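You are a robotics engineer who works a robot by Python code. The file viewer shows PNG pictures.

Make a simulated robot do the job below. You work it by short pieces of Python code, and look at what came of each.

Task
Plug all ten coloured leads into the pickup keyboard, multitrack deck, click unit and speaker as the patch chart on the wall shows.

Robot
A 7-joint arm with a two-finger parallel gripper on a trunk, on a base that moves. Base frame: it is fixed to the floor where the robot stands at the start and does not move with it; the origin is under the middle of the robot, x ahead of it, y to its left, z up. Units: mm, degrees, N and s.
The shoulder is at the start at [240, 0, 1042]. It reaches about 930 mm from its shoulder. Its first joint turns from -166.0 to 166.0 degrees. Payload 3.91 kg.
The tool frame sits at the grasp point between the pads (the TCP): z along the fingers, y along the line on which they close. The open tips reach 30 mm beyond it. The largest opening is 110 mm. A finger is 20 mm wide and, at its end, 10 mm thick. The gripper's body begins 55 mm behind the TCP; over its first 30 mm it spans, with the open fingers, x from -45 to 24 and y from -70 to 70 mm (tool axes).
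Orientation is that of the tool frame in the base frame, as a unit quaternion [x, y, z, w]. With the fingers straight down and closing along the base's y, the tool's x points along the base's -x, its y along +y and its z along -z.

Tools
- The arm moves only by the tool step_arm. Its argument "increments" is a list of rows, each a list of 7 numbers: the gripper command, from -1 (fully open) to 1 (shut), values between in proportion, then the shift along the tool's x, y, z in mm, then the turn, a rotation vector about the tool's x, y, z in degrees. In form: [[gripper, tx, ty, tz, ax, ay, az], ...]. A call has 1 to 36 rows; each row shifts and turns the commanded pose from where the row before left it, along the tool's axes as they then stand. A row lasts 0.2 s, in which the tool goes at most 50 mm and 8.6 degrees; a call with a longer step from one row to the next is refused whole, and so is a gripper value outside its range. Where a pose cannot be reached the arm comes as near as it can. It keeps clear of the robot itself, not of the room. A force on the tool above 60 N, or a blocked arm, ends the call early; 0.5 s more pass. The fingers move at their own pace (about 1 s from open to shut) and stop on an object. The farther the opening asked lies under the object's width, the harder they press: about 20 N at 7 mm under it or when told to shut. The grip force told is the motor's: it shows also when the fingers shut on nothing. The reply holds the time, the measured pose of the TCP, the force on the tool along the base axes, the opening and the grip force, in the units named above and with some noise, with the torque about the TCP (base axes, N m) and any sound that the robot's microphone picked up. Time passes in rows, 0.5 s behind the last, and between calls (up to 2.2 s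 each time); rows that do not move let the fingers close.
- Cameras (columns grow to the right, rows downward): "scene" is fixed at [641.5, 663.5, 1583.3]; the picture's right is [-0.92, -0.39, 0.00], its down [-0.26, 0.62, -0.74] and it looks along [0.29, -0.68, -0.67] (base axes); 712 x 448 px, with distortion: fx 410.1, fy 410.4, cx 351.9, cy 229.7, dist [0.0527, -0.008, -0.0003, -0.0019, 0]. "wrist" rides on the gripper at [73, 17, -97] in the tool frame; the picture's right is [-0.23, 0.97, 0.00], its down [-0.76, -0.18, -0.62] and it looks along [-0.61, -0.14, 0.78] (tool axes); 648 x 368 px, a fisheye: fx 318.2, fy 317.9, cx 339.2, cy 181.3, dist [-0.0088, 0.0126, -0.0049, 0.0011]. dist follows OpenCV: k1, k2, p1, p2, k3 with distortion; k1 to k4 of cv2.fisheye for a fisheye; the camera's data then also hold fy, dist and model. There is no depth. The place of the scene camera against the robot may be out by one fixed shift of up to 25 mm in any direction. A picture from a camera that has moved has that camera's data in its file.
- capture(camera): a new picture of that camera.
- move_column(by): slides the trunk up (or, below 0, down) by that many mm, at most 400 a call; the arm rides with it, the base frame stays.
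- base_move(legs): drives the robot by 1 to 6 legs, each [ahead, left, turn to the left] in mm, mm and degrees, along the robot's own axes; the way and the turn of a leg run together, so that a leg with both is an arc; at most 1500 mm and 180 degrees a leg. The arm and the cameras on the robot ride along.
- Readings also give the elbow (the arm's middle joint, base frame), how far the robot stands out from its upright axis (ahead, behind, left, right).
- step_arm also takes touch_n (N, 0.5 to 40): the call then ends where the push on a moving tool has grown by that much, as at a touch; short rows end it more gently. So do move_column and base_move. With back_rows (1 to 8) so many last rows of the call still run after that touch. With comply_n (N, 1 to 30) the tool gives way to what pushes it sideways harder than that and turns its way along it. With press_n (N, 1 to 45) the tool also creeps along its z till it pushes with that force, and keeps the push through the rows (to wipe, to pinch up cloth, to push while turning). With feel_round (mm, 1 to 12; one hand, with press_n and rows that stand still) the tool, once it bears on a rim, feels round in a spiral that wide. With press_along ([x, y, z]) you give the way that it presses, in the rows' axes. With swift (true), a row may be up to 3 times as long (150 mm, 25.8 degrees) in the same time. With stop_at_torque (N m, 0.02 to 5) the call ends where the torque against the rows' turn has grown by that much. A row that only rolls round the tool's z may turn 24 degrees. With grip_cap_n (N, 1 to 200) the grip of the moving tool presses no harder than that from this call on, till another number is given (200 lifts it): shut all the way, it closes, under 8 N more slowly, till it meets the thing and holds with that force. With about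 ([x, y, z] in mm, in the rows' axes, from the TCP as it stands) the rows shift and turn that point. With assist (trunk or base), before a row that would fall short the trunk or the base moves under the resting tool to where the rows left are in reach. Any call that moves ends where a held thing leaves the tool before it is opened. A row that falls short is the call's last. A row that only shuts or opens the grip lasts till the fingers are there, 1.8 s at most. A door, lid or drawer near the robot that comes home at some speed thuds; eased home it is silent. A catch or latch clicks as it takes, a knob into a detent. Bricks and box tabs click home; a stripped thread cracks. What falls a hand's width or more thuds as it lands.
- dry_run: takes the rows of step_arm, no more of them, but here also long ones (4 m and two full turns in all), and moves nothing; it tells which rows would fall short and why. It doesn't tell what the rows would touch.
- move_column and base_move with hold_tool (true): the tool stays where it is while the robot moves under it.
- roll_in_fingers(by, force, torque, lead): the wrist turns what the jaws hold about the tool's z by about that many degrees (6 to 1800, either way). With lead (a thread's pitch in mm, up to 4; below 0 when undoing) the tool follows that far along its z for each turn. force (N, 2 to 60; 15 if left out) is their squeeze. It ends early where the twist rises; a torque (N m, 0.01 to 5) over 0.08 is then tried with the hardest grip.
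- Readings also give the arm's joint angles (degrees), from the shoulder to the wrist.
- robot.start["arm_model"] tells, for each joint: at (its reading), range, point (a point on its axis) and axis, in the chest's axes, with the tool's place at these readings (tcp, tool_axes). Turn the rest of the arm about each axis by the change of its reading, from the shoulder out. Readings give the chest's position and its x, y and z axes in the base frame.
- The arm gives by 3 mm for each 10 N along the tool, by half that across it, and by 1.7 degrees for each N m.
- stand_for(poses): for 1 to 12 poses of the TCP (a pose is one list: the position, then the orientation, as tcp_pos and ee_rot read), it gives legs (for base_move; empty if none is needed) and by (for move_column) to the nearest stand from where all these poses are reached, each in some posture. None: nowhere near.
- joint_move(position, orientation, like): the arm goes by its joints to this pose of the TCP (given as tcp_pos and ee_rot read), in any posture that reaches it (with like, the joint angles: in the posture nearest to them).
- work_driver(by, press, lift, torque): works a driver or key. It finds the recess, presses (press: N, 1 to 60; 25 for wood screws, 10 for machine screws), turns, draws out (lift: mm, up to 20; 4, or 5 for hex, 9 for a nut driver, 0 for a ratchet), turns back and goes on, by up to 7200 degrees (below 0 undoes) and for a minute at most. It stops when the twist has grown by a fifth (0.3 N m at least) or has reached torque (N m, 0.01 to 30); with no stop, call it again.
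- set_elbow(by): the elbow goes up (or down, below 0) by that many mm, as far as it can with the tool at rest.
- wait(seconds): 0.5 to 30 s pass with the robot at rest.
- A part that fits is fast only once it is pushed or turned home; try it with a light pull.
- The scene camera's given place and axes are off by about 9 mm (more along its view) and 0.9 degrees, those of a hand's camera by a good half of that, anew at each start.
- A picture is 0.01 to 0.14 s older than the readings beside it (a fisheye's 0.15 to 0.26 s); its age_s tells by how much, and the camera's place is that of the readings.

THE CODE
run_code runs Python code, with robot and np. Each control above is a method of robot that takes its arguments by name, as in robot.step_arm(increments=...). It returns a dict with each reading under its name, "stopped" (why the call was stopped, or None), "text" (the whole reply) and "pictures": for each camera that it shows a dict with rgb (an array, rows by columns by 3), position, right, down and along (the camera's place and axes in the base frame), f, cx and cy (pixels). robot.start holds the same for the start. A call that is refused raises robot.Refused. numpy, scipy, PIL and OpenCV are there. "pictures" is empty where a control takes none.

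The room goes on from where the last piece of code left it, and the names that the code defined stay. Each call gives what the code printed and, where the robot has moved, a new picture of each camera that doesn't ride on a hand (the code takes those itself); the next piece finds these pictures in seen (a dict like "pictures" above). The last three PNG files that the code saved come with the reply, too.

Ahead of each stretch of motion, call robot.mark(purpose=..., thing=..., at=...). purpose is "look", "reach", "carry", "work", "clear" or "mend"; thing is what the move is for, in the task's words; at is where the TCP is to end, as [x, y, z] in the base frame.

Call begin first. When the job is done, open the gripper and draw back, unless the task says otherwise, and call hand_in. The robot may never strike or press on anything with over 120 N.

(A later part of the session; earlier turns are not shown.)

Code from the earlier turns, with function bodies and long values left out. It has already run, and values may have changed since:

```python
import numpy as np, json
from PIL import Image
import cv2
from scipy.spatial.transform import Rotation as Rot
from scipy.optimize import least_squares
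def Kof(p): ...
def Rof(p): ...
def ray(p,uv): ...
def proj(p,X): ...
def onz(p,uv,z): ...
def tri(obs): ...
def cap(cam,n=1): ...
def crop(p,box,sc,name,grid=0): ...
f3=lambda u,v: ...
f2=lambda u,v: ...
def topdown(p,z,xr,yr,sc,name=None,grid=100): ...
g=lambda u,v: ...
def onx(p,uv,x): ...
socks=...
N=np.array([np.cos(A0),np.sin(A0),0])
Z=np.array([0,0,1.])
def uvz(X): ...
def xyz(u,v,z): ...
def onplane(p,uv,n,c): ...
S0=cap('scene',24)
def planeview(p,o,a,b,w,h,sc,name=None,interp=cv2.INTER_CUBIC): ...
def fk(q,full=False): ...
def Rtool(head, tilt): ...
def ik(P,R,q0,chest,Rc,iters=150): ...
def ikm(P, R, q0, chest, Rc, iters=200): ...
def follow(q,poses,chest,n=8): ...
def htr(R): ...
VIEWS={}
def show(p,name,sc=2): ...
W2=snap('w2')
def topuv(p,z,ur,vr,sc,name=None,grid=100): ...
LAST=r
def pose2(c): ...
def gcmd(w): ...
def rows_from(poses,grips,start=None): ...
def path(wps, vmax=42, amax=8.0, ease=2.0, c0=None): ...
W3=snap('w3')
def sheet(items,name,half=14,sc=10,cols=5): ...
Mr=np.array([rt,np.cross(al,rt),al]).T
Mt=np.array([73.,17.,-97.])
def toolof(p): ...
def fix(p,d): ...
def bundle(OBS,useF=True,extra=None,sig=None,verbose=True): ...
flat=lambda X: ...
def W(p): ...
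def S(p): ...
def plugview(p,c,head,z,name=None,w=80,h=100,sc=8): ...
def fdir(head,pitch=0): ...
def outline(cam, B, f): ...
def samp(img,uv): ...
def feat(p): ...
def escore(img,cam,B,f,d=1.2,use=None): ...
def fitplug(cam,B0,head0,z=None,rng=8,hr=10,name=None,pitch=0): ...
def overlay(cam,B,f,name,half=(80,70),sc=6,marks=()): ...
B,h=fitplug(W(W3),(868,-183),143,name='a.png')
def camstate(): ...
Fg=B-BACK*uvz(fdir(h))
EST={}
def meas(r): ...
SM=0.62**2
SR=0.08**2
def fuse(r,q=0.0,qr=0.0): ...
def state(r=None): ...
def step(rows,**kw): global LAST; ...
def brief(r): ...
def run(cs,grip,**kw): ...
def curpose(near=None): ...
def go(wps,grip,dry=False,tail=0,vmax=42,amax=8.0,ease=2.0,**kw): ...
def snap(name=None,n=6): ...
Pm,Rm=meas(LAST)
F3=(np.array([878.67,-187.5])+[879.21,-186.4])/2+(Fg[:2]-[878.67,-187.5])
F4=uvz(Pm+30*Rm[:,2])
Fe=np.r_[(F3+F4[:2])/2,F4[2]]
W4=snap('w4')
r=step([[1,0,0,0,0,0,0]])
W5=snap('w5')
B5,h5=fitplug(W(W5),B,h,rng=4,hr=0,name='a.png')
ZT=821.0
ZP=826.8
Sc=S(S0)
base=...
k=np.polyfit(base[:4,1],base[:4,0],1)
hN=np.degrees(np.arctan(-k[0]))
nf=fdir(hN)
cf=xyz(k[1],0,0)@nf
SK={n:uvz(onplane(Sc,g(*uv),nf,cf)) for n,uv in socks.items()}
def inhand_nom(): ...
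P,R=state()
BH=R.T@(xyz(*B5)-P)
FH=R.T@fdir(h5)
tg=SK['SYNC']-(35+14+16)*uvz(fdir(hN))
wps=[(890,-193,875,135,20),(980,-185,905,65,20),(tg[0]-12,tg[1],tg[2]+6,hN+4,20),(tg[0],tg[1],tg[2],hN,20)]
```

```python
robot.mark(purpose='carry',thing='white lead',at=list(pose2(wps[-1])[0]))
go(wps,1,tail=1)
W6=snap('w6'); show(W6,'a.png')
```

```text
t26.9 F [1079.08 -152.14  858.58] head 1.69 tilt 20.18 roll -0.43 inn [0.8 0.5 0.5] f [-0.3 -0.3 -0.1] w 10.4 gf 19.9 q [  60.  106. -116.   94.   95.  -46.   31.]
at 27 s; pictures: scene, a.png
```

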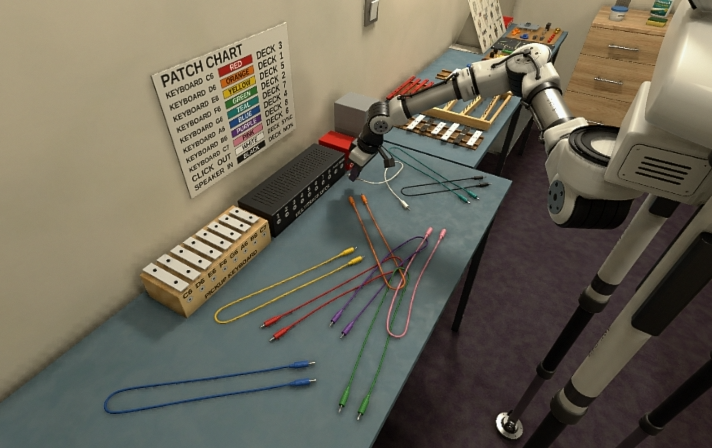

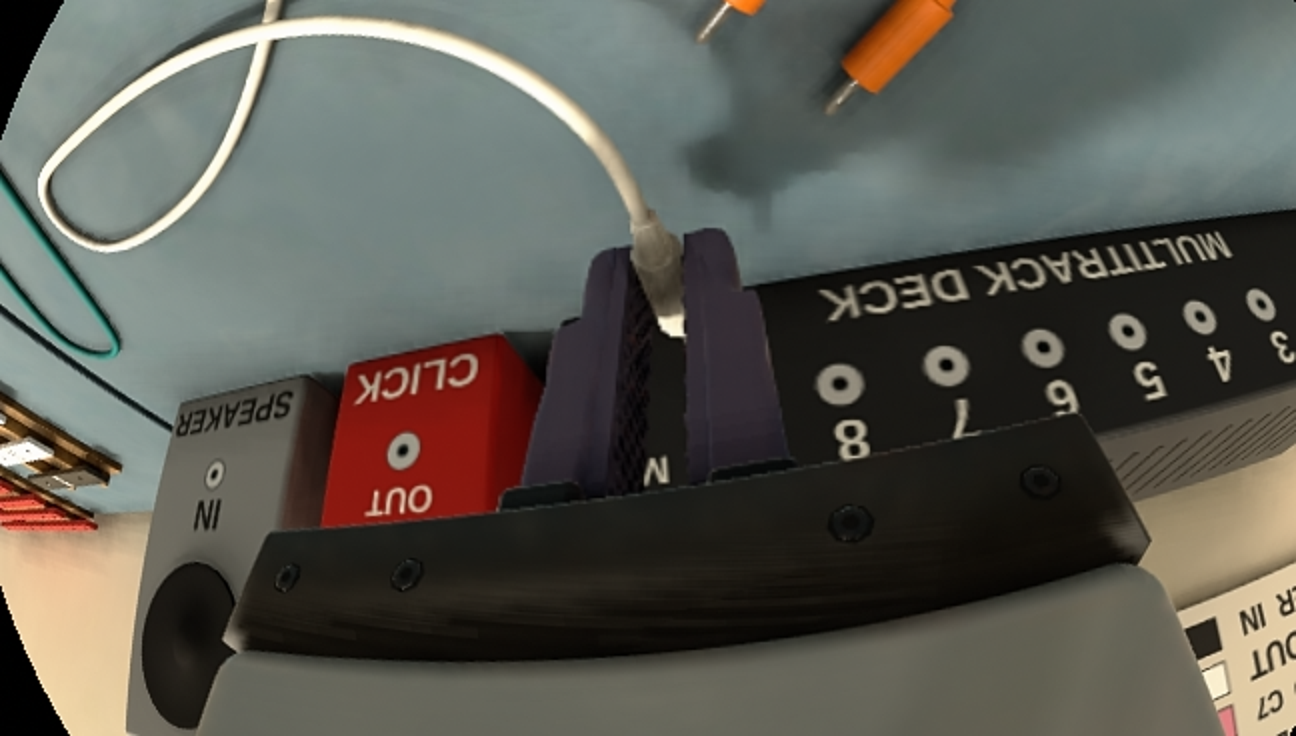

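```python
def sockfit(cam,X,nf,ret=False,search=7.0,ringr=6.0):
    # rectify the face round X and match a ring with a dark hole; returns the pixel of its centre
    a=np.cross(nf,Z); sc=6; h=search+10
    X=np.array(X,float)
    for it in range(2):
        im=planeview(cam,X-a*h+Z*h,a,-Z,2*h,2*h,sc).astype(np.float32)
        gim=im[...,2]
        rr=np.hypot(*np.meshgrid(*[np.arange(-8*sc,8*sc+1)/sc]*2))
        if it==0:
            tp=cv2.GaussianBlur(((rr>2.2)*(1.0*(rr<ringr)+0.45*(rr>=ringr))).astype(np.float32),(0,0),3); m=cv2.matchTemplate(gim,tp,cv2.TM_CCOEFF_NORMED)
        else:
            tp=cv2.GaussianBlur((rr>2.2).astype(np.float32),(0,0),3); k=int(4.2*sc); c=8*sc
            m=cv2.matchTemplate(gim,tp[c-k:c+k+1,c-k:c+k+1].copy(),cv2.TM_CCOEFF_NORMED,mask=(rr[c-k:c+k+1,c-k:c+k+1]<4.2).astype(np.float32))
            m=np.nan_to_num(m,nan=-1,posinf=-1,neginf=-1); cc=m.shape[0]//2; mm=np.full_like(m,-1); mm[cc-9:cc+10,cc-9:cc+10]=m[cc-9:cc+10,cc-9:cc+10]; m=mm
        j,i=np.unravel_index(m.argmax(),m.shape); off=8*sc if it==0 else k
        di=dj=0
        if 0<i<m.shape[1]-1 and 0<j<m.shape[0]-1:
            di=.5*(m[j,i-1]-m[j,i+1])/(m[j,i-1]-2*m[j,i]+m[j,i+1]-1e-9); dj=.5*(m[j-1,i]-m[j+1,i])/(m[j-1,i]-2*m[j,i]+m[j+1,i]-1e-9)
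        X=X+a*((i+di+off)/sc-h)-Z*((j+dj+off)/sc-h)
        if it==0: q0=m.max(); Xr=X.copy()
    if ret: return proj(cam,X),q0,m.max(),X,Xr
    return proj(cam,X),q0,m.max()
C6_=W(W6); ims=[]; O6={}
for n,uv in dict(d8=(840,384),d7=(946,365),d6=(1043,348),d5=(1127,331),d4=(1199,317),d3=(1260,304),OUT=(403,451),IN=(215,473)).items():
    X=onplane(C6_,f2(*uv),nf,cf); px,q0,q1,X,Xr=sockfit(C6_,X,nf,True,search=3); O6[n]=px
    print(n,px,round(q0,2),round(q1,2),uvz(X),uvz(Xr-X),'tri',uvz(tri([(C6_,px),(Sc,g(*socks[n]))])[0]))
    a=np.cross(nf,Z); im=planeview(C6_,X-a*12+Z*12,a,-Z,24,24,10); cv2.circle(im,(120,120),60,(255,0,255),1); cv2.circle(im,(120,120),20,(255,0,255),1); ims.append(im)
Image.fromarray(np.vstack([np.hstack(ims[:4]),np.hstack(ims[4:])])).save('a.png')
def rowfit(cam,O,free_tilt=False,pitch=36.0,hfix=None):
    idx={n:ORD[n] for n in O}
    def res(x):
        hh=x[3] if hfix is None else hfix
        d=-np.cross(Z,fdir(hh))+(Z*np.radians(x[4]) if free_tilt else 0)
        return np.r_[np.concatenate([proj(cam,xyz(*x[:3])+d*pitch*i)-O[n] for n,i in idx.items()]),x[3:]*1e-3]
    n0=list(O)[0]; s_=least_squares(res,np.r_[SK[n0]+[0,36*idx[n0],0],1.5,0]); return s_.x,s_.fun[:-2]
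ORD={n:i for i,n in enumerate(['C6','D6','E6','F6','G6','A6','B6','C7'])}; ORD.update({n:i for i,n in enumerate(['d1','d2','d3','d4','d5','d6','d7','d8','SYNC','MON'])})
Od={n:O6[n] for n in O6 if n[0]=='d'}
for ft in (False,True):
    x,e=rowfit(C6_,Od,ft); print(x,e.round(2)); d=-np.cross(Z,fdir(x[3]))+Z*np.radians(x[4]); print('SYNC',uvz(xyz(*x[:3])+d*36*8))
P,R=state(); overlay(C6_,P+R@BH,R@FH,'b.png',half=(60,55),sc=9)
```

```text
d8 [419.49 191.42] 0.78 0.98 [1142.28 -109.32  862.44] [ 0.   -0.01  0.04] tri [1138.94 -109.97  864.56]
d7 [472.78 182.05] 0.79 0.98 [1141.29  -73.63  862.65] [ 0.   -0.02 -0.02] tri [1138.2   -74.88  864.64]
d6 [521.26 173.15] 0.79 0.98 [1140.32  -38.06  862.88] [ 0.   -0.06  0.03] tri [1137.38  -39.7   864.45]
d5 [563.6  165.08] 0.8 0.98 [1139.34   -2.68  863.15] [ 0.   -0.05  0.04] tri [1136.97   -4.53  864.48]
d4 [599.73 157.84] 0.79 0.98 [1138.37   32.59  863.34] [ 0.   -0.08  0.05] tri [1136.35   30.73  864.3 ]
d3 [630.21 151.59] 0.79 0.98 [1137.41   67.69  863.59] [ 0.   -0.1   0.06] tri [1135.94   66.36  863.92]
OUT [200.98 224.81] 0.76 0.97 [1146.6  -266.45  861.4 ] [-0.    0.    0.03] tri [1141.69 -263.17  864.17]
IN [106.67 236.75] 0.9 0.96 [1149.76 -381.53  860.62] [-0.01  0.19  0.08] tri [1153.94 -390.44  859.01]
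[1138.97  142.69  862.2     0.86    0.  ] [-0.05  0.02  0.04  0.03  0.03  0.01  0.03 -0.05 -0.01 -0.   -0.06 -0.01]
SYNC [1143.3  -145.28  862.2 ]
[1138.85  142.76  862.3     0.97   -0.07] [-0.01 -0.01  0.01  0.02 -0.01  0.02  0.   -0.03  0.    0.01 -0.   -0.  ]
SYNC [1143.71 -145.2   861.97]
at 27 s; pictures: a.png, b.png
```

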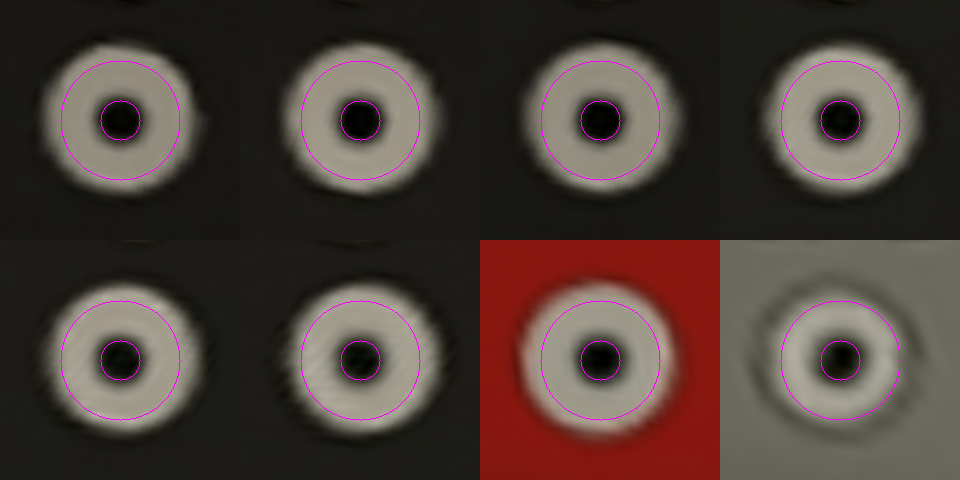

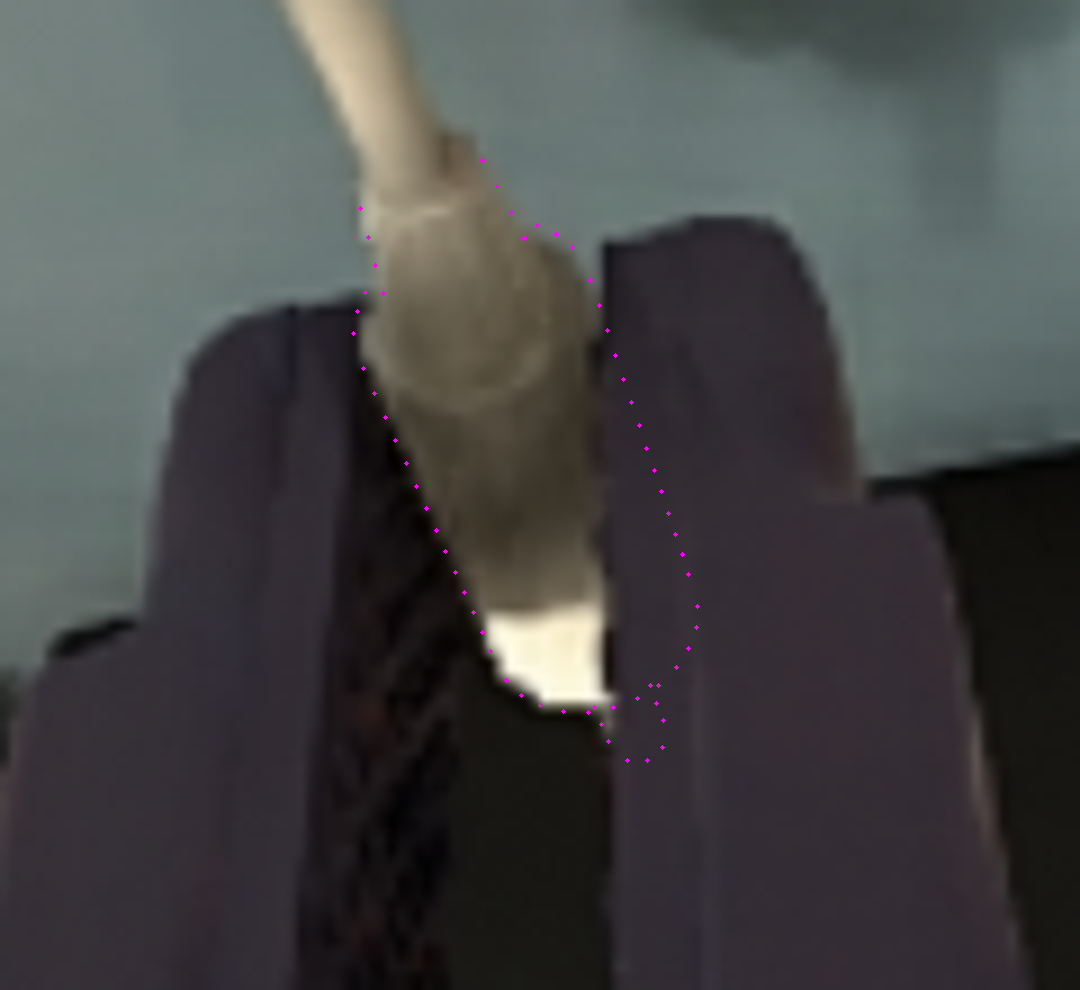

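```python
HN=0.9
def pose_for(Sk,gap,head=None,tilt=20,BH_=None):
    # finger-tip pose that puts the barrel's front 'gap' mm before socket Sk (uvz)
    head=HN if head is None else head; R=Rtool(head,tilt); b=BH if BH_ is None else BH_
    P=xyz(*Sk)-gap*fdir(HN)-R@b
    return np.r_[uvz(P+30*R[:,2]),head,tilt]
Sk=np.array([1143.5,-145.2,862.1])
c=pose_for(Sk,22); print(c)
go([c],1,vmax=12,ease=1,tail=1)
W7=snap('w7'); C7_=W(W7); O7={}
for n in ['d8','d7','d6','d5','d4']:
    X=xyz(1138.9,142.7,862.2)-np.cross(Z,fdir(HN))*36*ORD[n]
    O7[n],q0,q1=sockfit(C7_,X,fdir(HN),search=3); print(n,O7[n],round(q0,2),round(q1,2),uvz(tri([(C7_,O7[n]),(C6_,O6[n])])[0]))
for ft in (False,True):
    x,e=rowfit(C7_,O7,ft); print(x,e.round(2)); d=-np.cross(Z,fdir(x[3]))+Z*np.radians(x[4]); print('SYNC',uvz(xyz(*x[:3])+d*36*8))
P,R=state(); print('pin tip',uvz(P+R@BH+14*R@FH)); show(W7,'a.png')
```

```text
[1105.56 -145.89  859.91    0.9    20.  ]
t28.2 F [1105.24 -145.85  859.25] head 0.90 tilt 19.91 roll 0.07 inn [-0.7 -0.  -1.5] f [-0.5 -0.1 -0.4] w 10.4 gf 20.0 q [  57.  104. -115.   88.   97.  -48.   29.] 
d8 [411.69 168.87] 0.75 0.98 [1139.24 -109.48  863.9 ]
d7 [471.72 157.67] 0.74 0.98 [1136.04  -75.23  865.32]
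d6 [525.75 147.49] 0.78 0.98 [1133.44  -41.72  866.41]
d5 [571.95 138.79] 0.77 0.98 [1132.22   -8.06  866.75]
d4 [610.52 131.46] 0.76 0.97 [1131.73   26.12  866.63]
[1137.97  143.3   861.23    1.26    0.  ] [ 0.07 -0.02 -0.05 -0.04 -0.11  0.02  0.   -0.    0.1   0.04]
SYNC [1144.28 -144.63  861.23]
[1138.36  143.21  860.94    1.04    0.15] [-0.    0.03  0.02 -0.03 -0.03  0.    0.01 -0.02  0.    0.03]
SYNC [1143.59 -144.75  861.68]
pin tip [1135.18 -145.21  861.37]
at 28 s; pictures: scene, a.png
```

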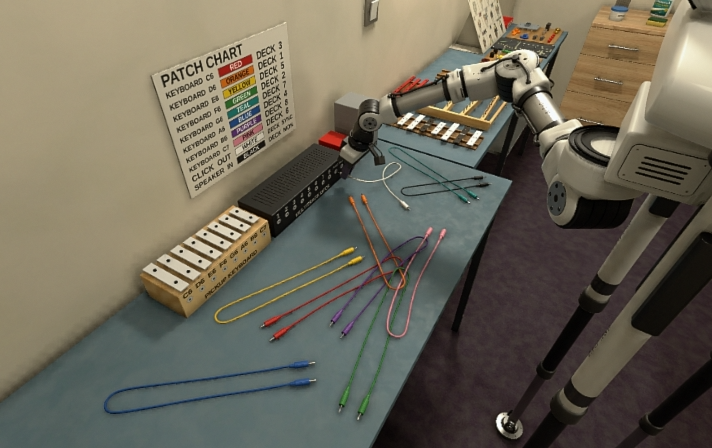

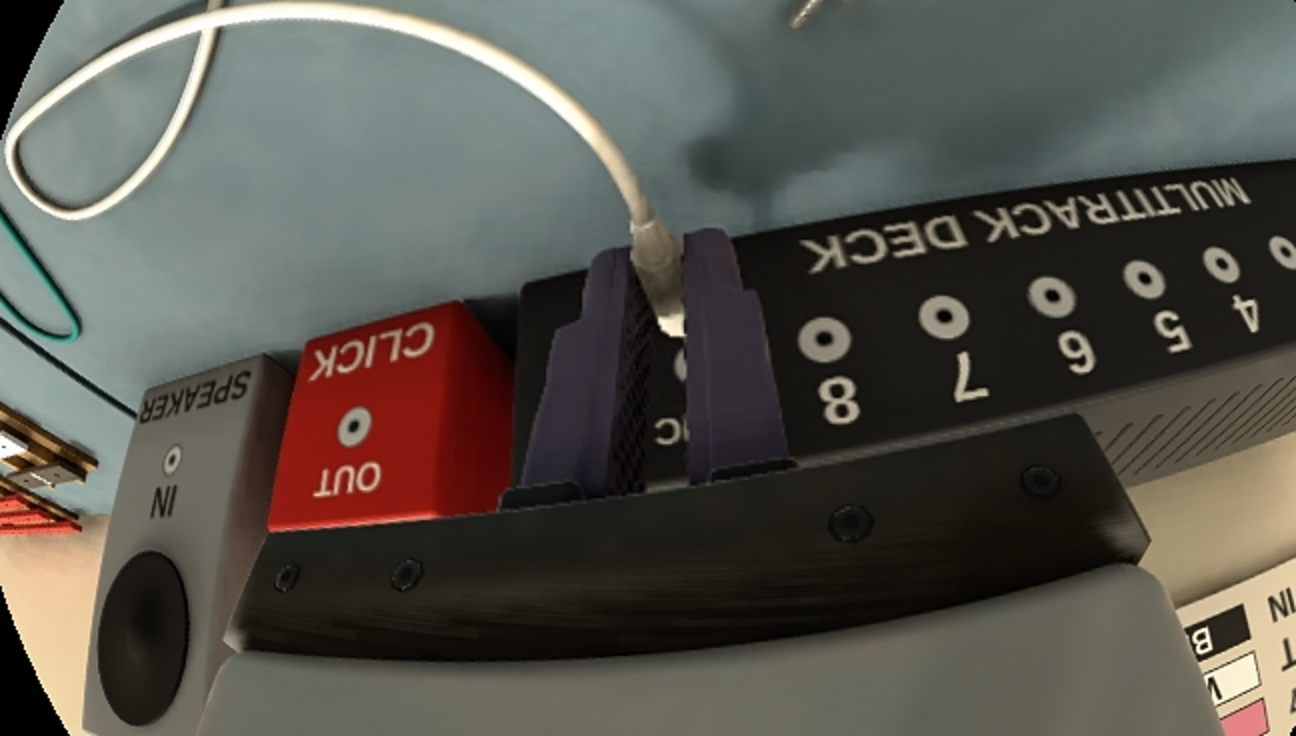

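```python
Sk=np.array([1143.6,-144.75,861.7]); HN=1.0
robot.mark(purpose='work',thing='white lead into deck SYNC',at=list(pose2(pose_for(Sk,0))[0]))
def gapnow(Sk):
    P,R=state(); d=xyz(*Sk)-(P+R@BH); return d@fdir(HN)
cs=[pose_for(Sk,gp) for gp in [20,18,16.5,15,13.5,12,10.5,9,7.5,6,4.5,3,2,1,0,-1,-2]]
r=run(cs,1,touch_n=4.0); print('gap',gapnow(Sk),r['torque'])
W8=snap('w8'); P,R=state(); overlay(W(W8),P+R@BH,R@FH,'b.png',half=(60,55),sc=9)
```

```text
t29.8 F [1108.45 -145.7   859.31] head 0.95 tilt 19.93 roll 0.04 inn [ 0.  -0.9 -0.6] f [-0.4 -0.2  0.7] w 10.4 gf 20.0 q [  56.  104. -115.   86.   97.  -49.   28.] STOP
   > stopped in row 5: the force on the tool changed by as much as was asked; the commanded pose now lies on the row's line, as far along as the tool got
gap 19.214323270447544 [0.01, 0.01, -0.01]
at 30 s; pictures: scene, b.png
```

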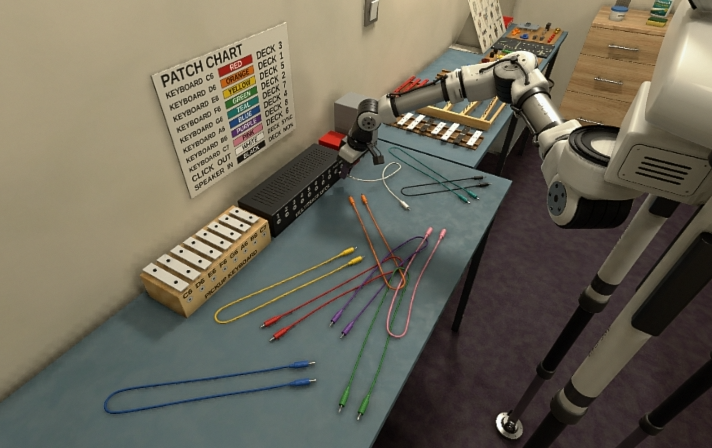

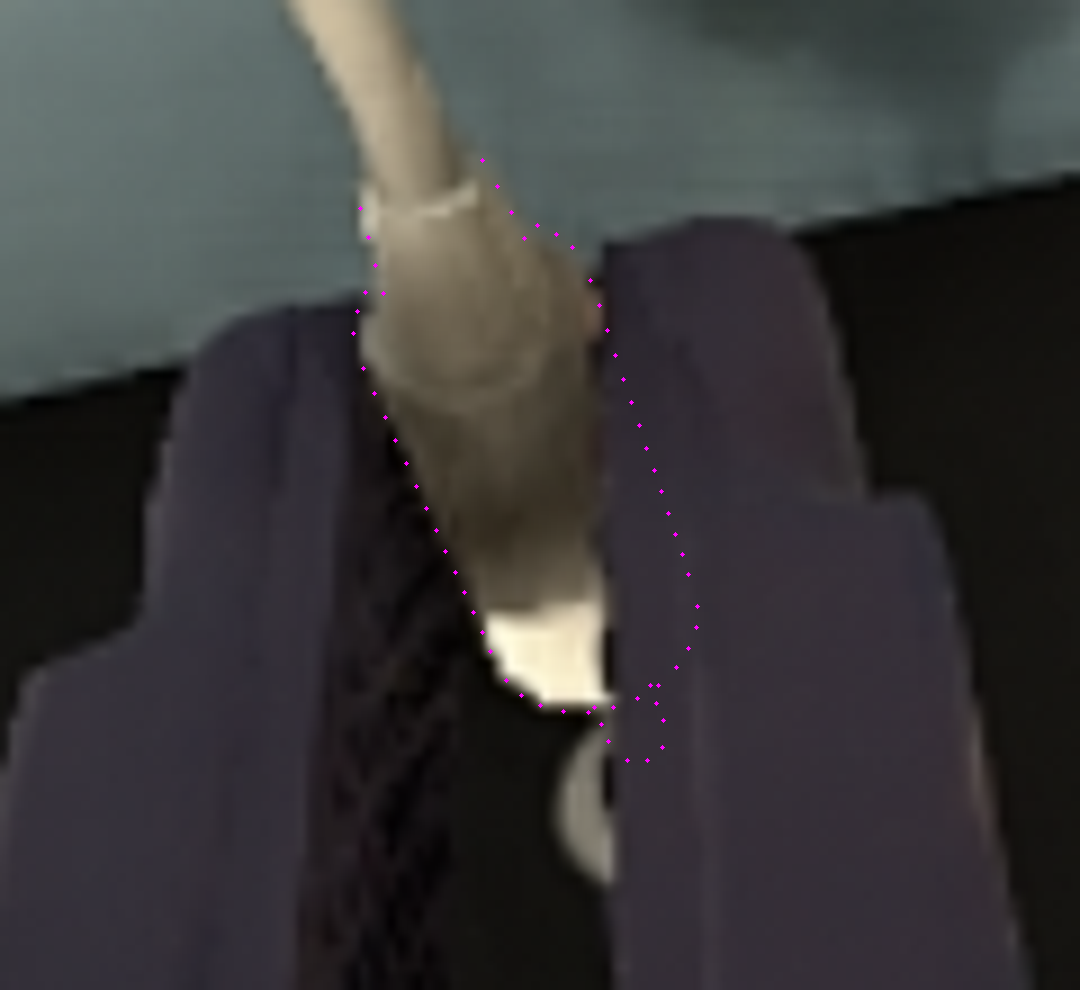

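```python
C8_=W(W8); O8={}
for n in ['d8','d7','d6','d5','d4']:
    X=xyz(1138.4,143.2,861.2)-np.cross(Z,fdir(HN))*36*ORD[n]
    O8[n],q0,q1=sockfit(C8_,X,fdir(HN),search=3)
P,R=state(); tip=uvz(P+R@BH+14*R@FH); print('tip',tip)
for pt in (36,35.5,35,34.5):
    x,e=rowfit(C8_,O8,True,pitch=pt); d=-np.cross(Z,fdir(x[3]))+Z*np.radians(x[4]); print(pt,x,'SYNC-tip',uvz(xyz(*x[:3])+d*pt*8)-tip)
# sockets seen from w2, far to the side
C2_=W(W2); O2={}
for n,uv in dict(d6=(29,108),d5=(33,159),d4=(39,201),d3=(46,238),d2=(51,271),d1=(57,299)).items():
    X=onplane(C2_,f2(*uv),fdir(HN),xyz(1139,-145,0)@fdir(HN)); O2[n],q0,q1=sockfit(C2_,X,fdir(HN),search=3); print(n,O2[n],round(q0,2),round(q1,2))
OS={}
for n in socks:
    OS[n],q0,q1=sockfit(Sc,xyz(*SK[n]),nf,search=2); print(n,OS[n]-g(*socks[n]),round(q0,2),round(q1,2))
for n in ['d6','d5','d4','d3']:
    X,e=tri([(C2_,O2[n]),(C6_,O6[n])]); print(n,uvz(X),e)
```

```text
tip [1138.39 -145.03  861.45]
36 [1136.6   144.13  861.58    1.18    0.12] SYNC-tip [4.13 1.22 0.73]
35.5 [1134.6   140.35  862.88    1.18    0.12] SYNC-tip [2.04 1.45 2.02]
35 [1132.59  136.58  864.17    1.18    0.12] SYNC-tip [-0.04  1.67  3.31]
34.5 [1130.59  132.8   865.47    1.18    0.12] SYNC-tip [-2.13  1.89  4.59]
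d6 [14.34 53.79] 0.81 0.97
d5 [16.39 78.32] 0.81 0.97
d4 [18.99 99.78] 0.8 0.94
d3 [ 21.91 118.54] 0.78 0.93
d2 [ 24.97 134.98] 0.76 0.91
d1 [ 28.04 149.48] 0.77 0.79
C6 [ 0.13 -0.05] 0.73 0.9
D6 [0.22 0.13] 0.56 0.93
E6 [0.14 0.17] 0.52 0.9
F6 [0.08 0.23] 0.5 0.87
G6 [-0.09  0.21] 0.52 0.92
A6 [0.01 0.22] 0.45 0.91
B6 [-0.02  0.17] 0.26 0.89
C7 [0.08 0.23] 0.46 0.89
d1 [ 0.6  -0.19] 0.62 0.42
d2 [ 0.62 -0.29] 0.63 0.68
d3 [-0.24  0.08] 0.66 0.65
d4 [0.12 0.01] 0.65 0.49
d5 [0.14 0.31] 0.67 0.63
d6 [-0.09  0.06] 0.68 0.7
d7 [0.32 0.2 ] 0.59 0.33
d8 [-0.06  0.04] 0.65 0.65
SYNC [0.23 0.16] 0.53 -0.07
MON [-0.17  0.12] 0.57 0.14
OUT [-0.28 -0.05] 0.5 -0.02
IN [-0.36  1.52] 0.34 -0.25
d6 [1131.19  -43.3   867.15] [0.5, 0.5]
d5 [1130.47   -9.55  867.42] [0.3, 0.3]
d4 [1129.93   24.4   867.54] [0.2, 0.2]
d3 [1129.44   58.42  867.64] [0.0, 0.0]
at 30 s; pictures: none, as the robot has not moved
```

```python
def edgepts(cam,vs,u0=1137):
    out=[]
    for v in vs:
        us=np.arange(u0-12,u0+12,.1); X=np.array([xyz(u,v,ZT) for u in us]); val=samp(cam['rgb'].astype(np.float32),proj(cam,X))[:,1]
        gr=np.gradient(cv2.GaussianBlur(val[None],(0,0),3)[0]); out.append(us[gr.argmin()])
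    return np.array(out)
for c in (C6_,C7_,C8_): print(edgepts(c,[-110,-80,-50,-20,10,40]))
print(edgepts(C2_,[-40,-10,20,50,80,110]))
for c in (C2_,W(W3),W(W4),C6_): fitplug(c,(1025,-125),-44,rng=4,hr=0)
sheet([('orBw6',W6,f2(699,40)),('orAw6',W6,f2(829,112)),('orAw7',W7,f2(793,24)),('orAw3',W3,(10.2,75.2)),('orBw3',W3,f2(88,107)),('orBw4',W4,f2(34,203))],'a.png',cols=3)
a=np.cross(fdir(HN),Z)
planeview(C6_,xyz(1137,80,900),a,-Z,380,100,4,'b.png');
```

```text
[1139.4 1138.7 1138.1 1136.7 1137.6 1136.7]
[1139.4 1138.8 1138.  1137.8 1136.7 1147. ]
[1138.9 1138.3 1137.5 1137.3 1135.9 1145.8]
[1141.4 1147.3 1148.  1147.5 1146.3 1132.7]
plug front [1024.7  -126.05  826.8 ] head -45.2 score 6.66
plug front [1024.85 -125.63  826.8 ] head -42.6 score 7.38
plug front [1023.97 -126.69  826.8 ] head -43.3 score 7.18
plug front [1027.74 -125.84  826.8 ] head -39.7 score 3.65
at 30 s; pictures: a.png, b.png
```

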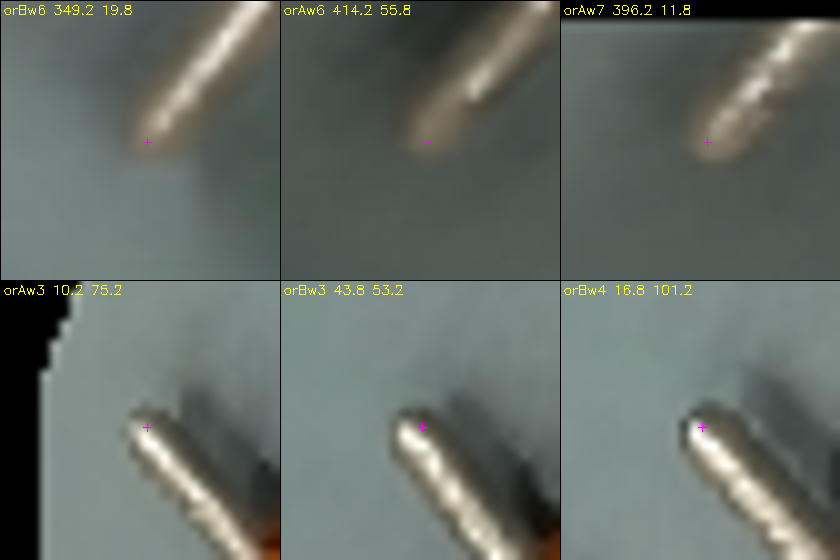

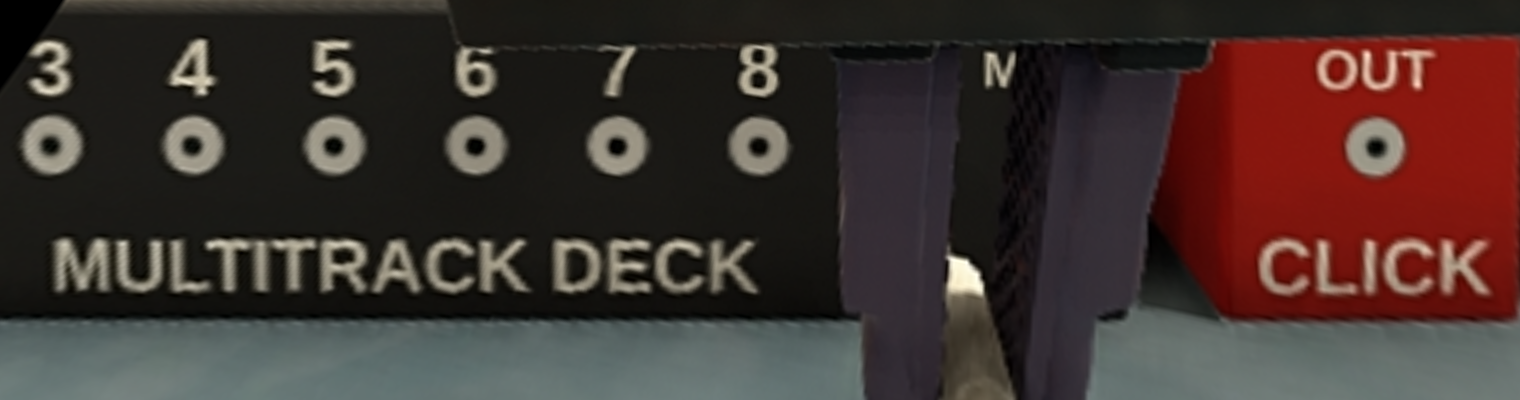

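```python
PITCH=35.0
def rowmeas(cam,names,X1,target,search=3,pitch=None):
    # X1: present guess (uvz) of the row's first socket
    pitch=pitch or PITCH; O={}
    for n in names:
        X=xyz(*X1)-np.cross(Z,fdir(HN))*pitch*ORD[n]; px=proj(cam,X)
        if not(8<px[0]<640 and 8<px[1]<360): continue
        px,q0,q1=sockfit(cam,X,fdir(HN),search=search)
        if q1>0.9: O[n]=px
    x,e=rowfit(cam,O,True,pitch=pitch); d=-np.cross(Z,fdir(x[3]))+Z*np.radians(x[4])
    print('row',list(O),x,'rms %.2f'%np.sqrt(np.mean(e**2)))
    return uvz(xyz(*x[:3])+d*pitch*ORD[target]),x
def ringpts(cam,Sk):
    a=np.cross(fdir(HN),Z); t=np.radians(np.arange(0,360,10))[:,None]
    return np.vstack([proj(cam,xyz(*Sk)+r_*(np.cos(t)*a+np.sin(t)*Z)) for r_ in (7.3,2.0)])
for c in (C6_,C7_,C8_): Sk,x=rowmeas(c,['d8','d7','d6','d5','d4'],(1133,136.5,864.5),'SYNC'); print(Sk)
overlay(C8_,P+R@BH,R@FH,'a.png',half=(60,55),sc=9,marks=ringpts(C8_,Sk))
robot.mark(purpose='mend',thing='white lead into deck SYNC',at=list(pose2(pose_for(Sk,16))[0]))
c0=curpose(); c1=pose_for(Sk,16.0); cm=(c0+c1)/2; cm[0]=c1[0]; 
run([cm,c1,c1],1)
W9=snap('w9'); C9_=W(W9); Sk,x=rowmeas(C9_,['d8','d7','d6','d5','d4'],(1133,136.5,864.5),'SYNC')
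P,R=state(); print('SYNC-tip',Sk-uvz(P+R@BH+14*R@FH)); overlay(C9_,P+R@BH,R@FH,'b.png',half=(60,55),sc=9,marks=ringpts(C9_,Sk))
```

```text
row ['d8', 'd7', 'd6', 'd5', 'd4'] [1133.95  135.05  864.83    0.97   -0.06] rms 0.02
[1138.67 -144.91  864.51]
row ['d8', 'd7', 'd6', 'd5', 'd4'] [1134.19  135.68  863.56    1.05    0.14] rms 0.02
[1139.34 -144.27  864.25]
row ['d8', 'd7', 'd6', 'd5', 'd4'] [1132.6   136.57  864.17    1.17    0.12] rms 0.02
[1138.32 -143.37  864.77]
t30.4 F [1106.89 -143.93  862.47] head 0.95 tilt 19.95 roll 0.04 inn [ 1.1  0.3 -0.4] f [ 0.1 -0.5 -0.2] w 10.4 gf 20.3 q [  56.  104. -115.   87.   97.  -49.   29.] 
row ['d8', 'd7', 'd6', 'd5', 'd4'] [1132.57  135.57  863.67    1.12    0.15] rms 0.01
SYNC-tip [ 1.24 -1.12 -0.21]
at 31 s; pictures: scene, a.png, b.png
```

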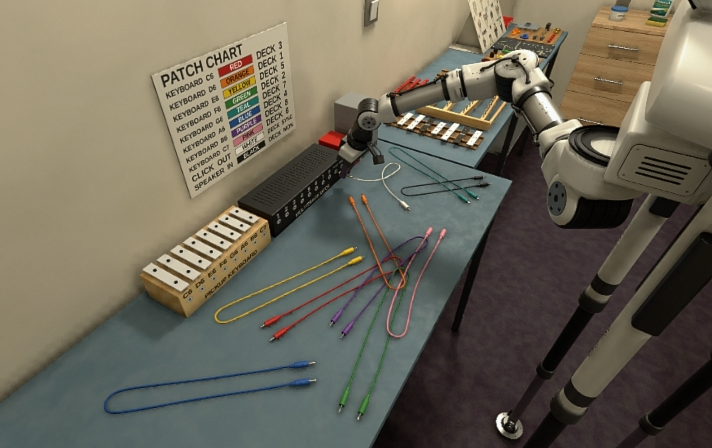

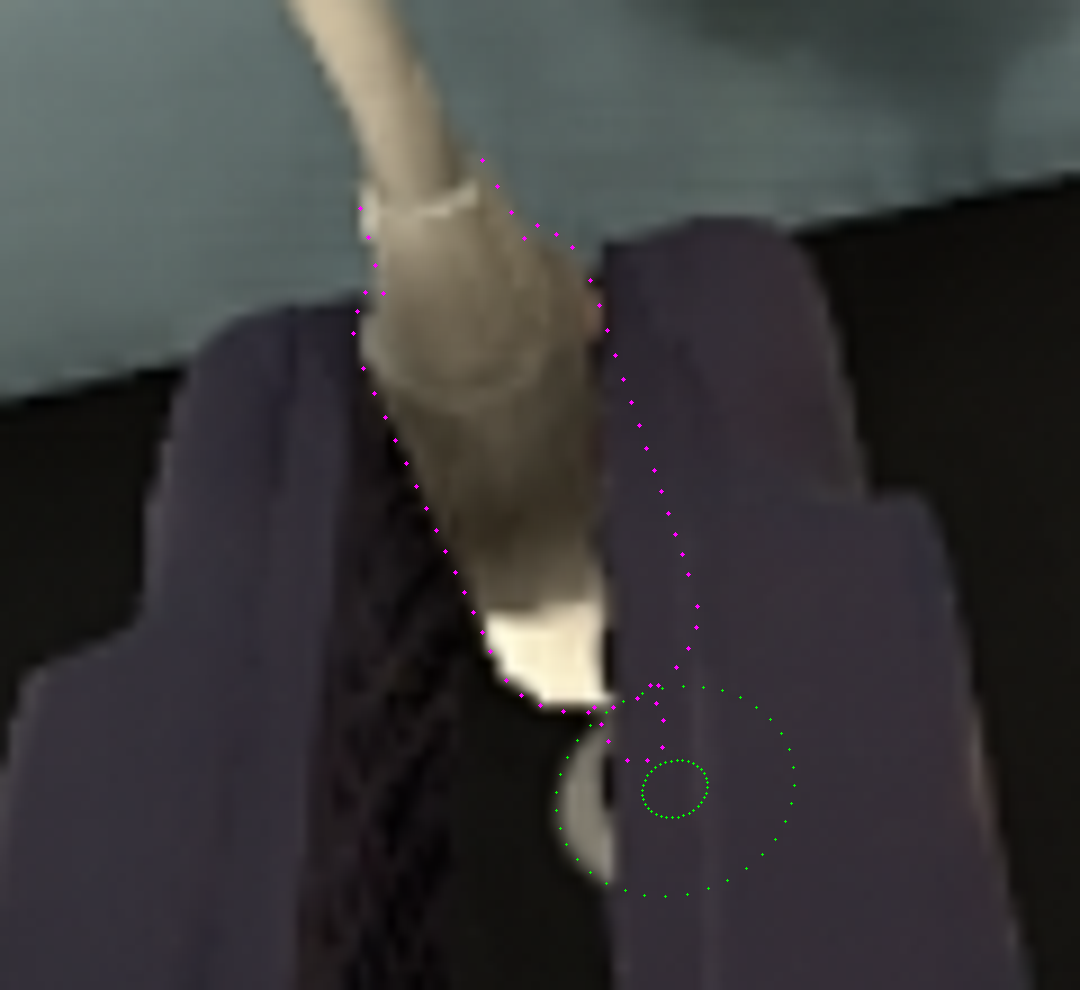

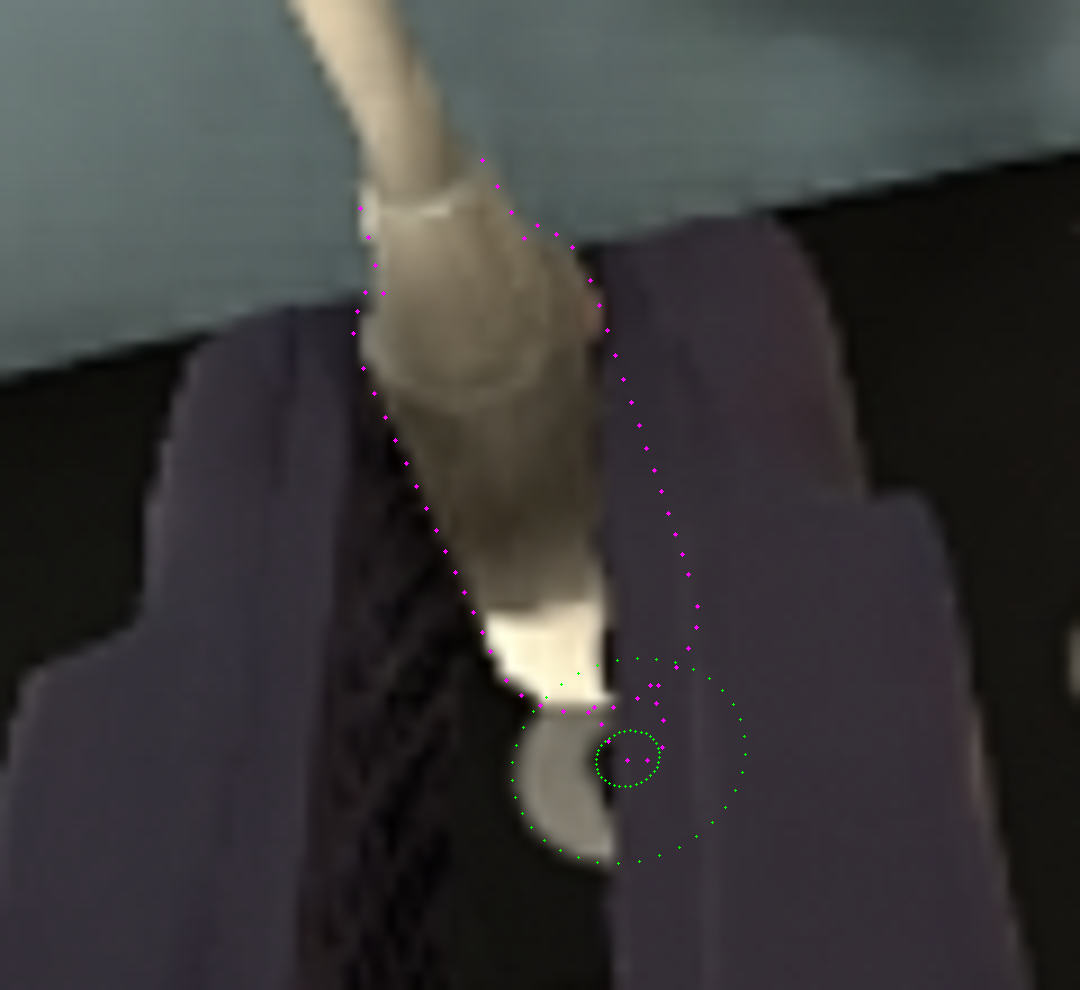

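```python
robot.mark(purpose='work',thing='white lead into deck SYNC',at=list(pose2(pose_for(Sk,0))[0]))
cs=[pose_for(Sk,gp) for gp in [15.5,14.5,13.5,12,10.5,9,7.5,6,4.5,3,2,1,0,-1,-2]]
r=run(cs,1,touch_n=5.0); print('gap',gapnow(Sk),r['torque'])
W10=snap('w10'); C=W(W10); Sk2,x=rowmeas(C,['d8','d7','d6','d5','d4'],(1133,136,864.2),'SYNC')
P,R=state(); print('SYNC-front',Sk2-uvz(P+R@BH)); overlay(C,P+R@BH,R@FH,'b.png',half=(60,55),sc=9,marks=ringpts(C,Sk2))
```

```text
t33.3 F [1117.62 -144.67  862.3 ] head 1.00 tilt 20.01 roll 0.01 inn [-0.   0.7  0.5] f [-0.4  0.  -0.1] w 10.4 gf 20.3 q [  55.  103. -114.   85.   97.  -50.   28.] STOP
   > stopped in row 11: the force on the tool changed by as much as was asked; the commanded pose now lies on the row's line, as far along as the tool got
gap 4.4939147107285295 [0.0, 0.02, 0.0]
row ['d8', 'd7', 'd6', 'd5', 'd4'] [1133.93  135.45  863.77    0.97    0.09] rms 0.03
SYNC-front [ 5.1  -0.21 -0.27]
at 33 s; pictures: scene, b.png
```

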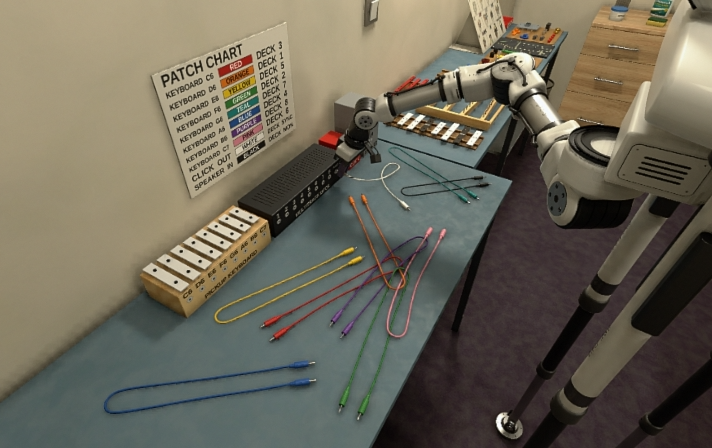

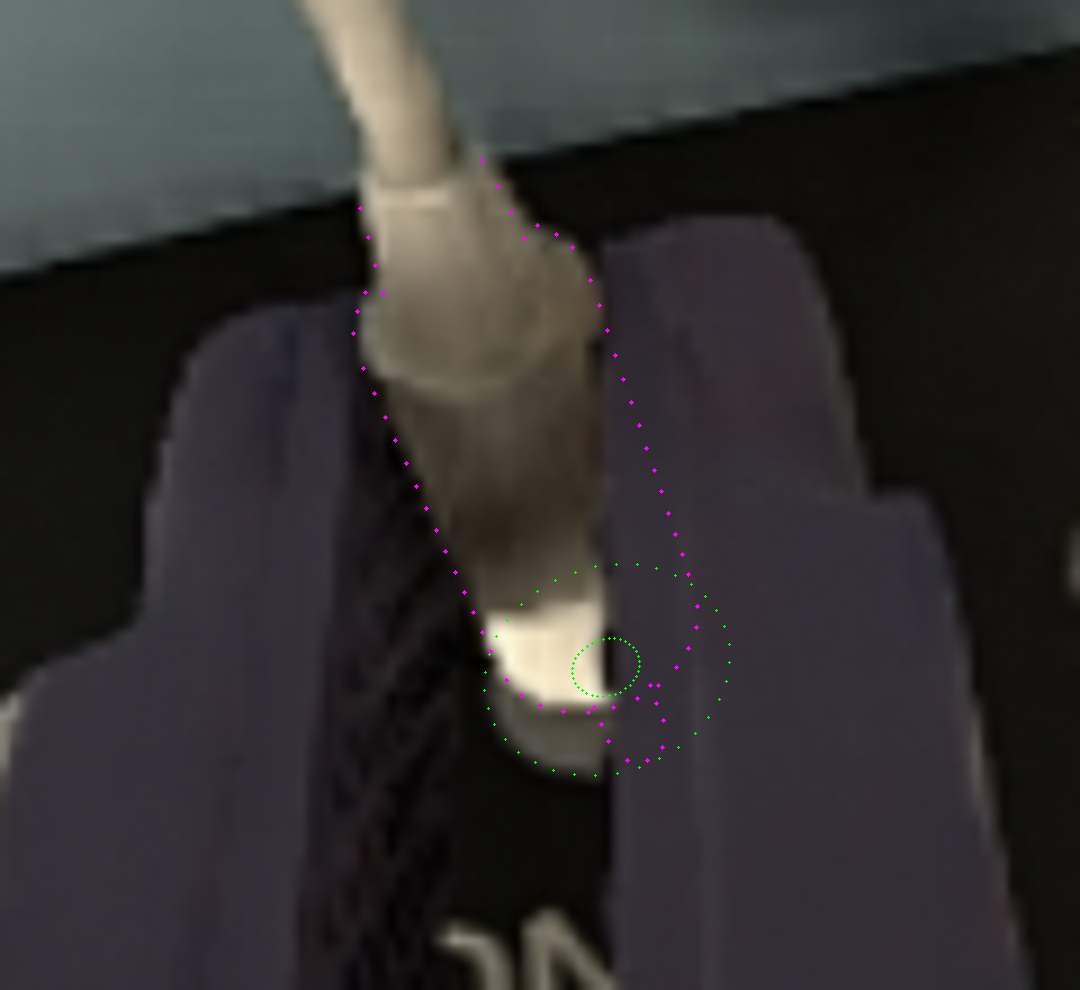

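```python
Sk=Sk2
cs=[pose_for(Sk,gp) for gp in [4,3,2,1,0,-.8,-1.6,-2.4]]
r=run(cs+[cs[-1]]*2,1,touch_n=20.0); print('gap',gapnow(Sk),r['torque'])
W11=snap('w11'); C=W(W11); Sk2,x=rowmeas(C,['d8','d7','d6','d5','d4'],(1133,136,864.2),'SYNC')
P,R=state(); print('SYNC-front',Sk2-uvz(P+R@BH)); overlay(C,P+R@BH,R@FH,'b.png',half=(60,55),sc=9,marks=ringpts(C,Sk2))
```

```text
t35.5 F [1124.33 -144.76  862.06] head 1.00 tilt 20.00 roll 0.00 inn [-2.5  0.9  0.2] f [-7.9  0.7  0.9] w 10.4 gf 20.1 q [  55.  102. -114.   83.   97.  -51.   26.] 
   > mean force: [-8.04, 1.38, 0.24]
   > heard: snap
gap -1.604177084204368 [0.03, 0.22, 0.05]
row ['d8', 'd7', 'd6', 'd5', 'd4'] [1137.04  135.34  863.4     0.88    0.07] rms 0.02
SYNC-front [ 1.05 -0.24 -0.48]
at 36 s; pictures: scene, b.png
```

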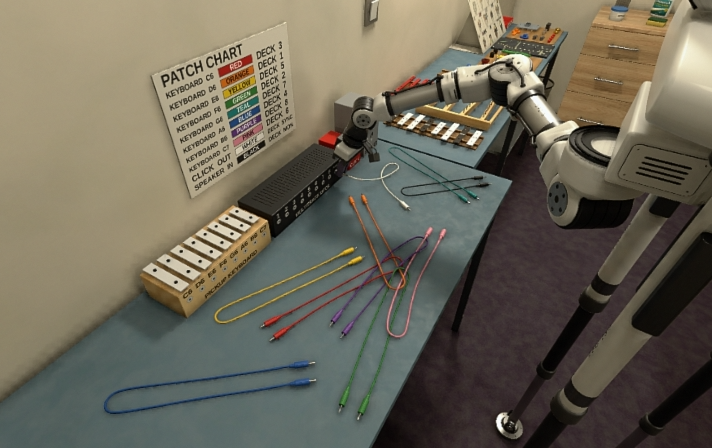

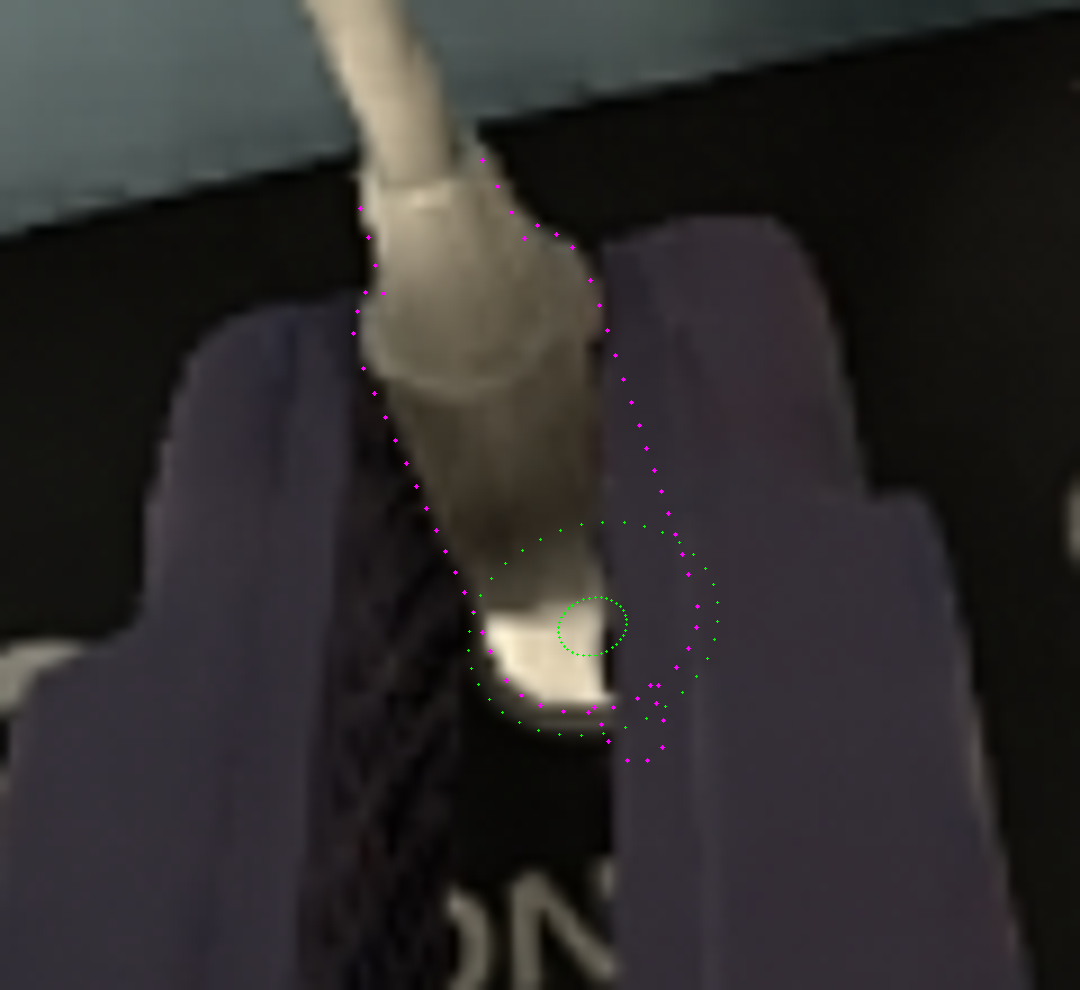

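```python
def fuse(r,q=0.0,qr=0.0):
    Pm,Rm=meas(r); f=np.array(r['wrist_force'],float); fn=np.linalg.norm(f)
    C=EST['C']+np.eye(3)*q
    if fn>1.5:
        fu=f@N; Pm=Pm-(0.2*f+0.22*fu*N)
    inn=Pm-EST['P']
    if np.linalg.norm(inn)>3.5+2*np.sqrt(np.trace(C))+.2*fn: print('   !! big innovation',uvz(inn)); C=C+np.eye(3)*25
    K=C@np.linalg.inv(C+np.eye(3)*(SM+(0.15*fn)**2*(fn>1.5)))
    EST['P']=EST['P']+K@inn; EST['C']=(np.eye(3)-K)@C
    e=Rot.from_matrix(Rm@EST['R'].T).as_rotvec(); v=EST['V']+qr
    if np.degrees(np.linalg.norm(e))>1.0+.05*fn: print('   !! big turn innovation',np.degrees(e)); v+=1
    k=v/(v+SR+(0.05*fn)**2*(fn>1.5)); EST['R']=Rot.from_rotvec(k*e).as_matrix()@EST['R']; EST['V']=(1-k)*v
    EST['inn']=uvz(inn); EST['einn']=np.degrees(e)
c0=curpose(); ax=np.r_[uvz(fdir(HN)),0,0]
cs=[c0-ax*d for d in (2,3.6,4.6,4.6,4.6)]
r=run(cs,1)
W12=snap('w12'); C=W(W12); Sk2,x=rowmeas(C,['d8','d7','d6','d5','d4'],(1133,136,864.2),'SYNC')
P,R=state(); print('SYNC-front',Sk2-uvz(P+R@BH)); overlay(C,P+R@BH,R@FH,'b.png',half=(60,55),sc=9,marks=ringpts(C,Sk2))
S2=S(cap('scene',6)); topuv(S2,ZP-3,(620,1200),(-520,300),1.6,'a.png');
```

```text
t36.6 F [1119.69 -144.73  862.07] head 1.00 tilt 20.00 roll -0.00 inn [-0.2  1.3  0.2] f [ 4.4 -1.1 -0.5] w 10.4 gf 20.2 q [  55.  103. -114.   84.   96.  -50.   27.] 
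   > mean force: [3.31, -1.12, -1.02]
row ['d8', 'd7', 'd6', 'd5', 'd4'] [1131.68  135.29  863.43    0.98    0.1 ] rms 0.02
SYNC-front [ 0.86 -0.31 -0.32]
at 37 s; pictures: scene, b.png, a.png
```

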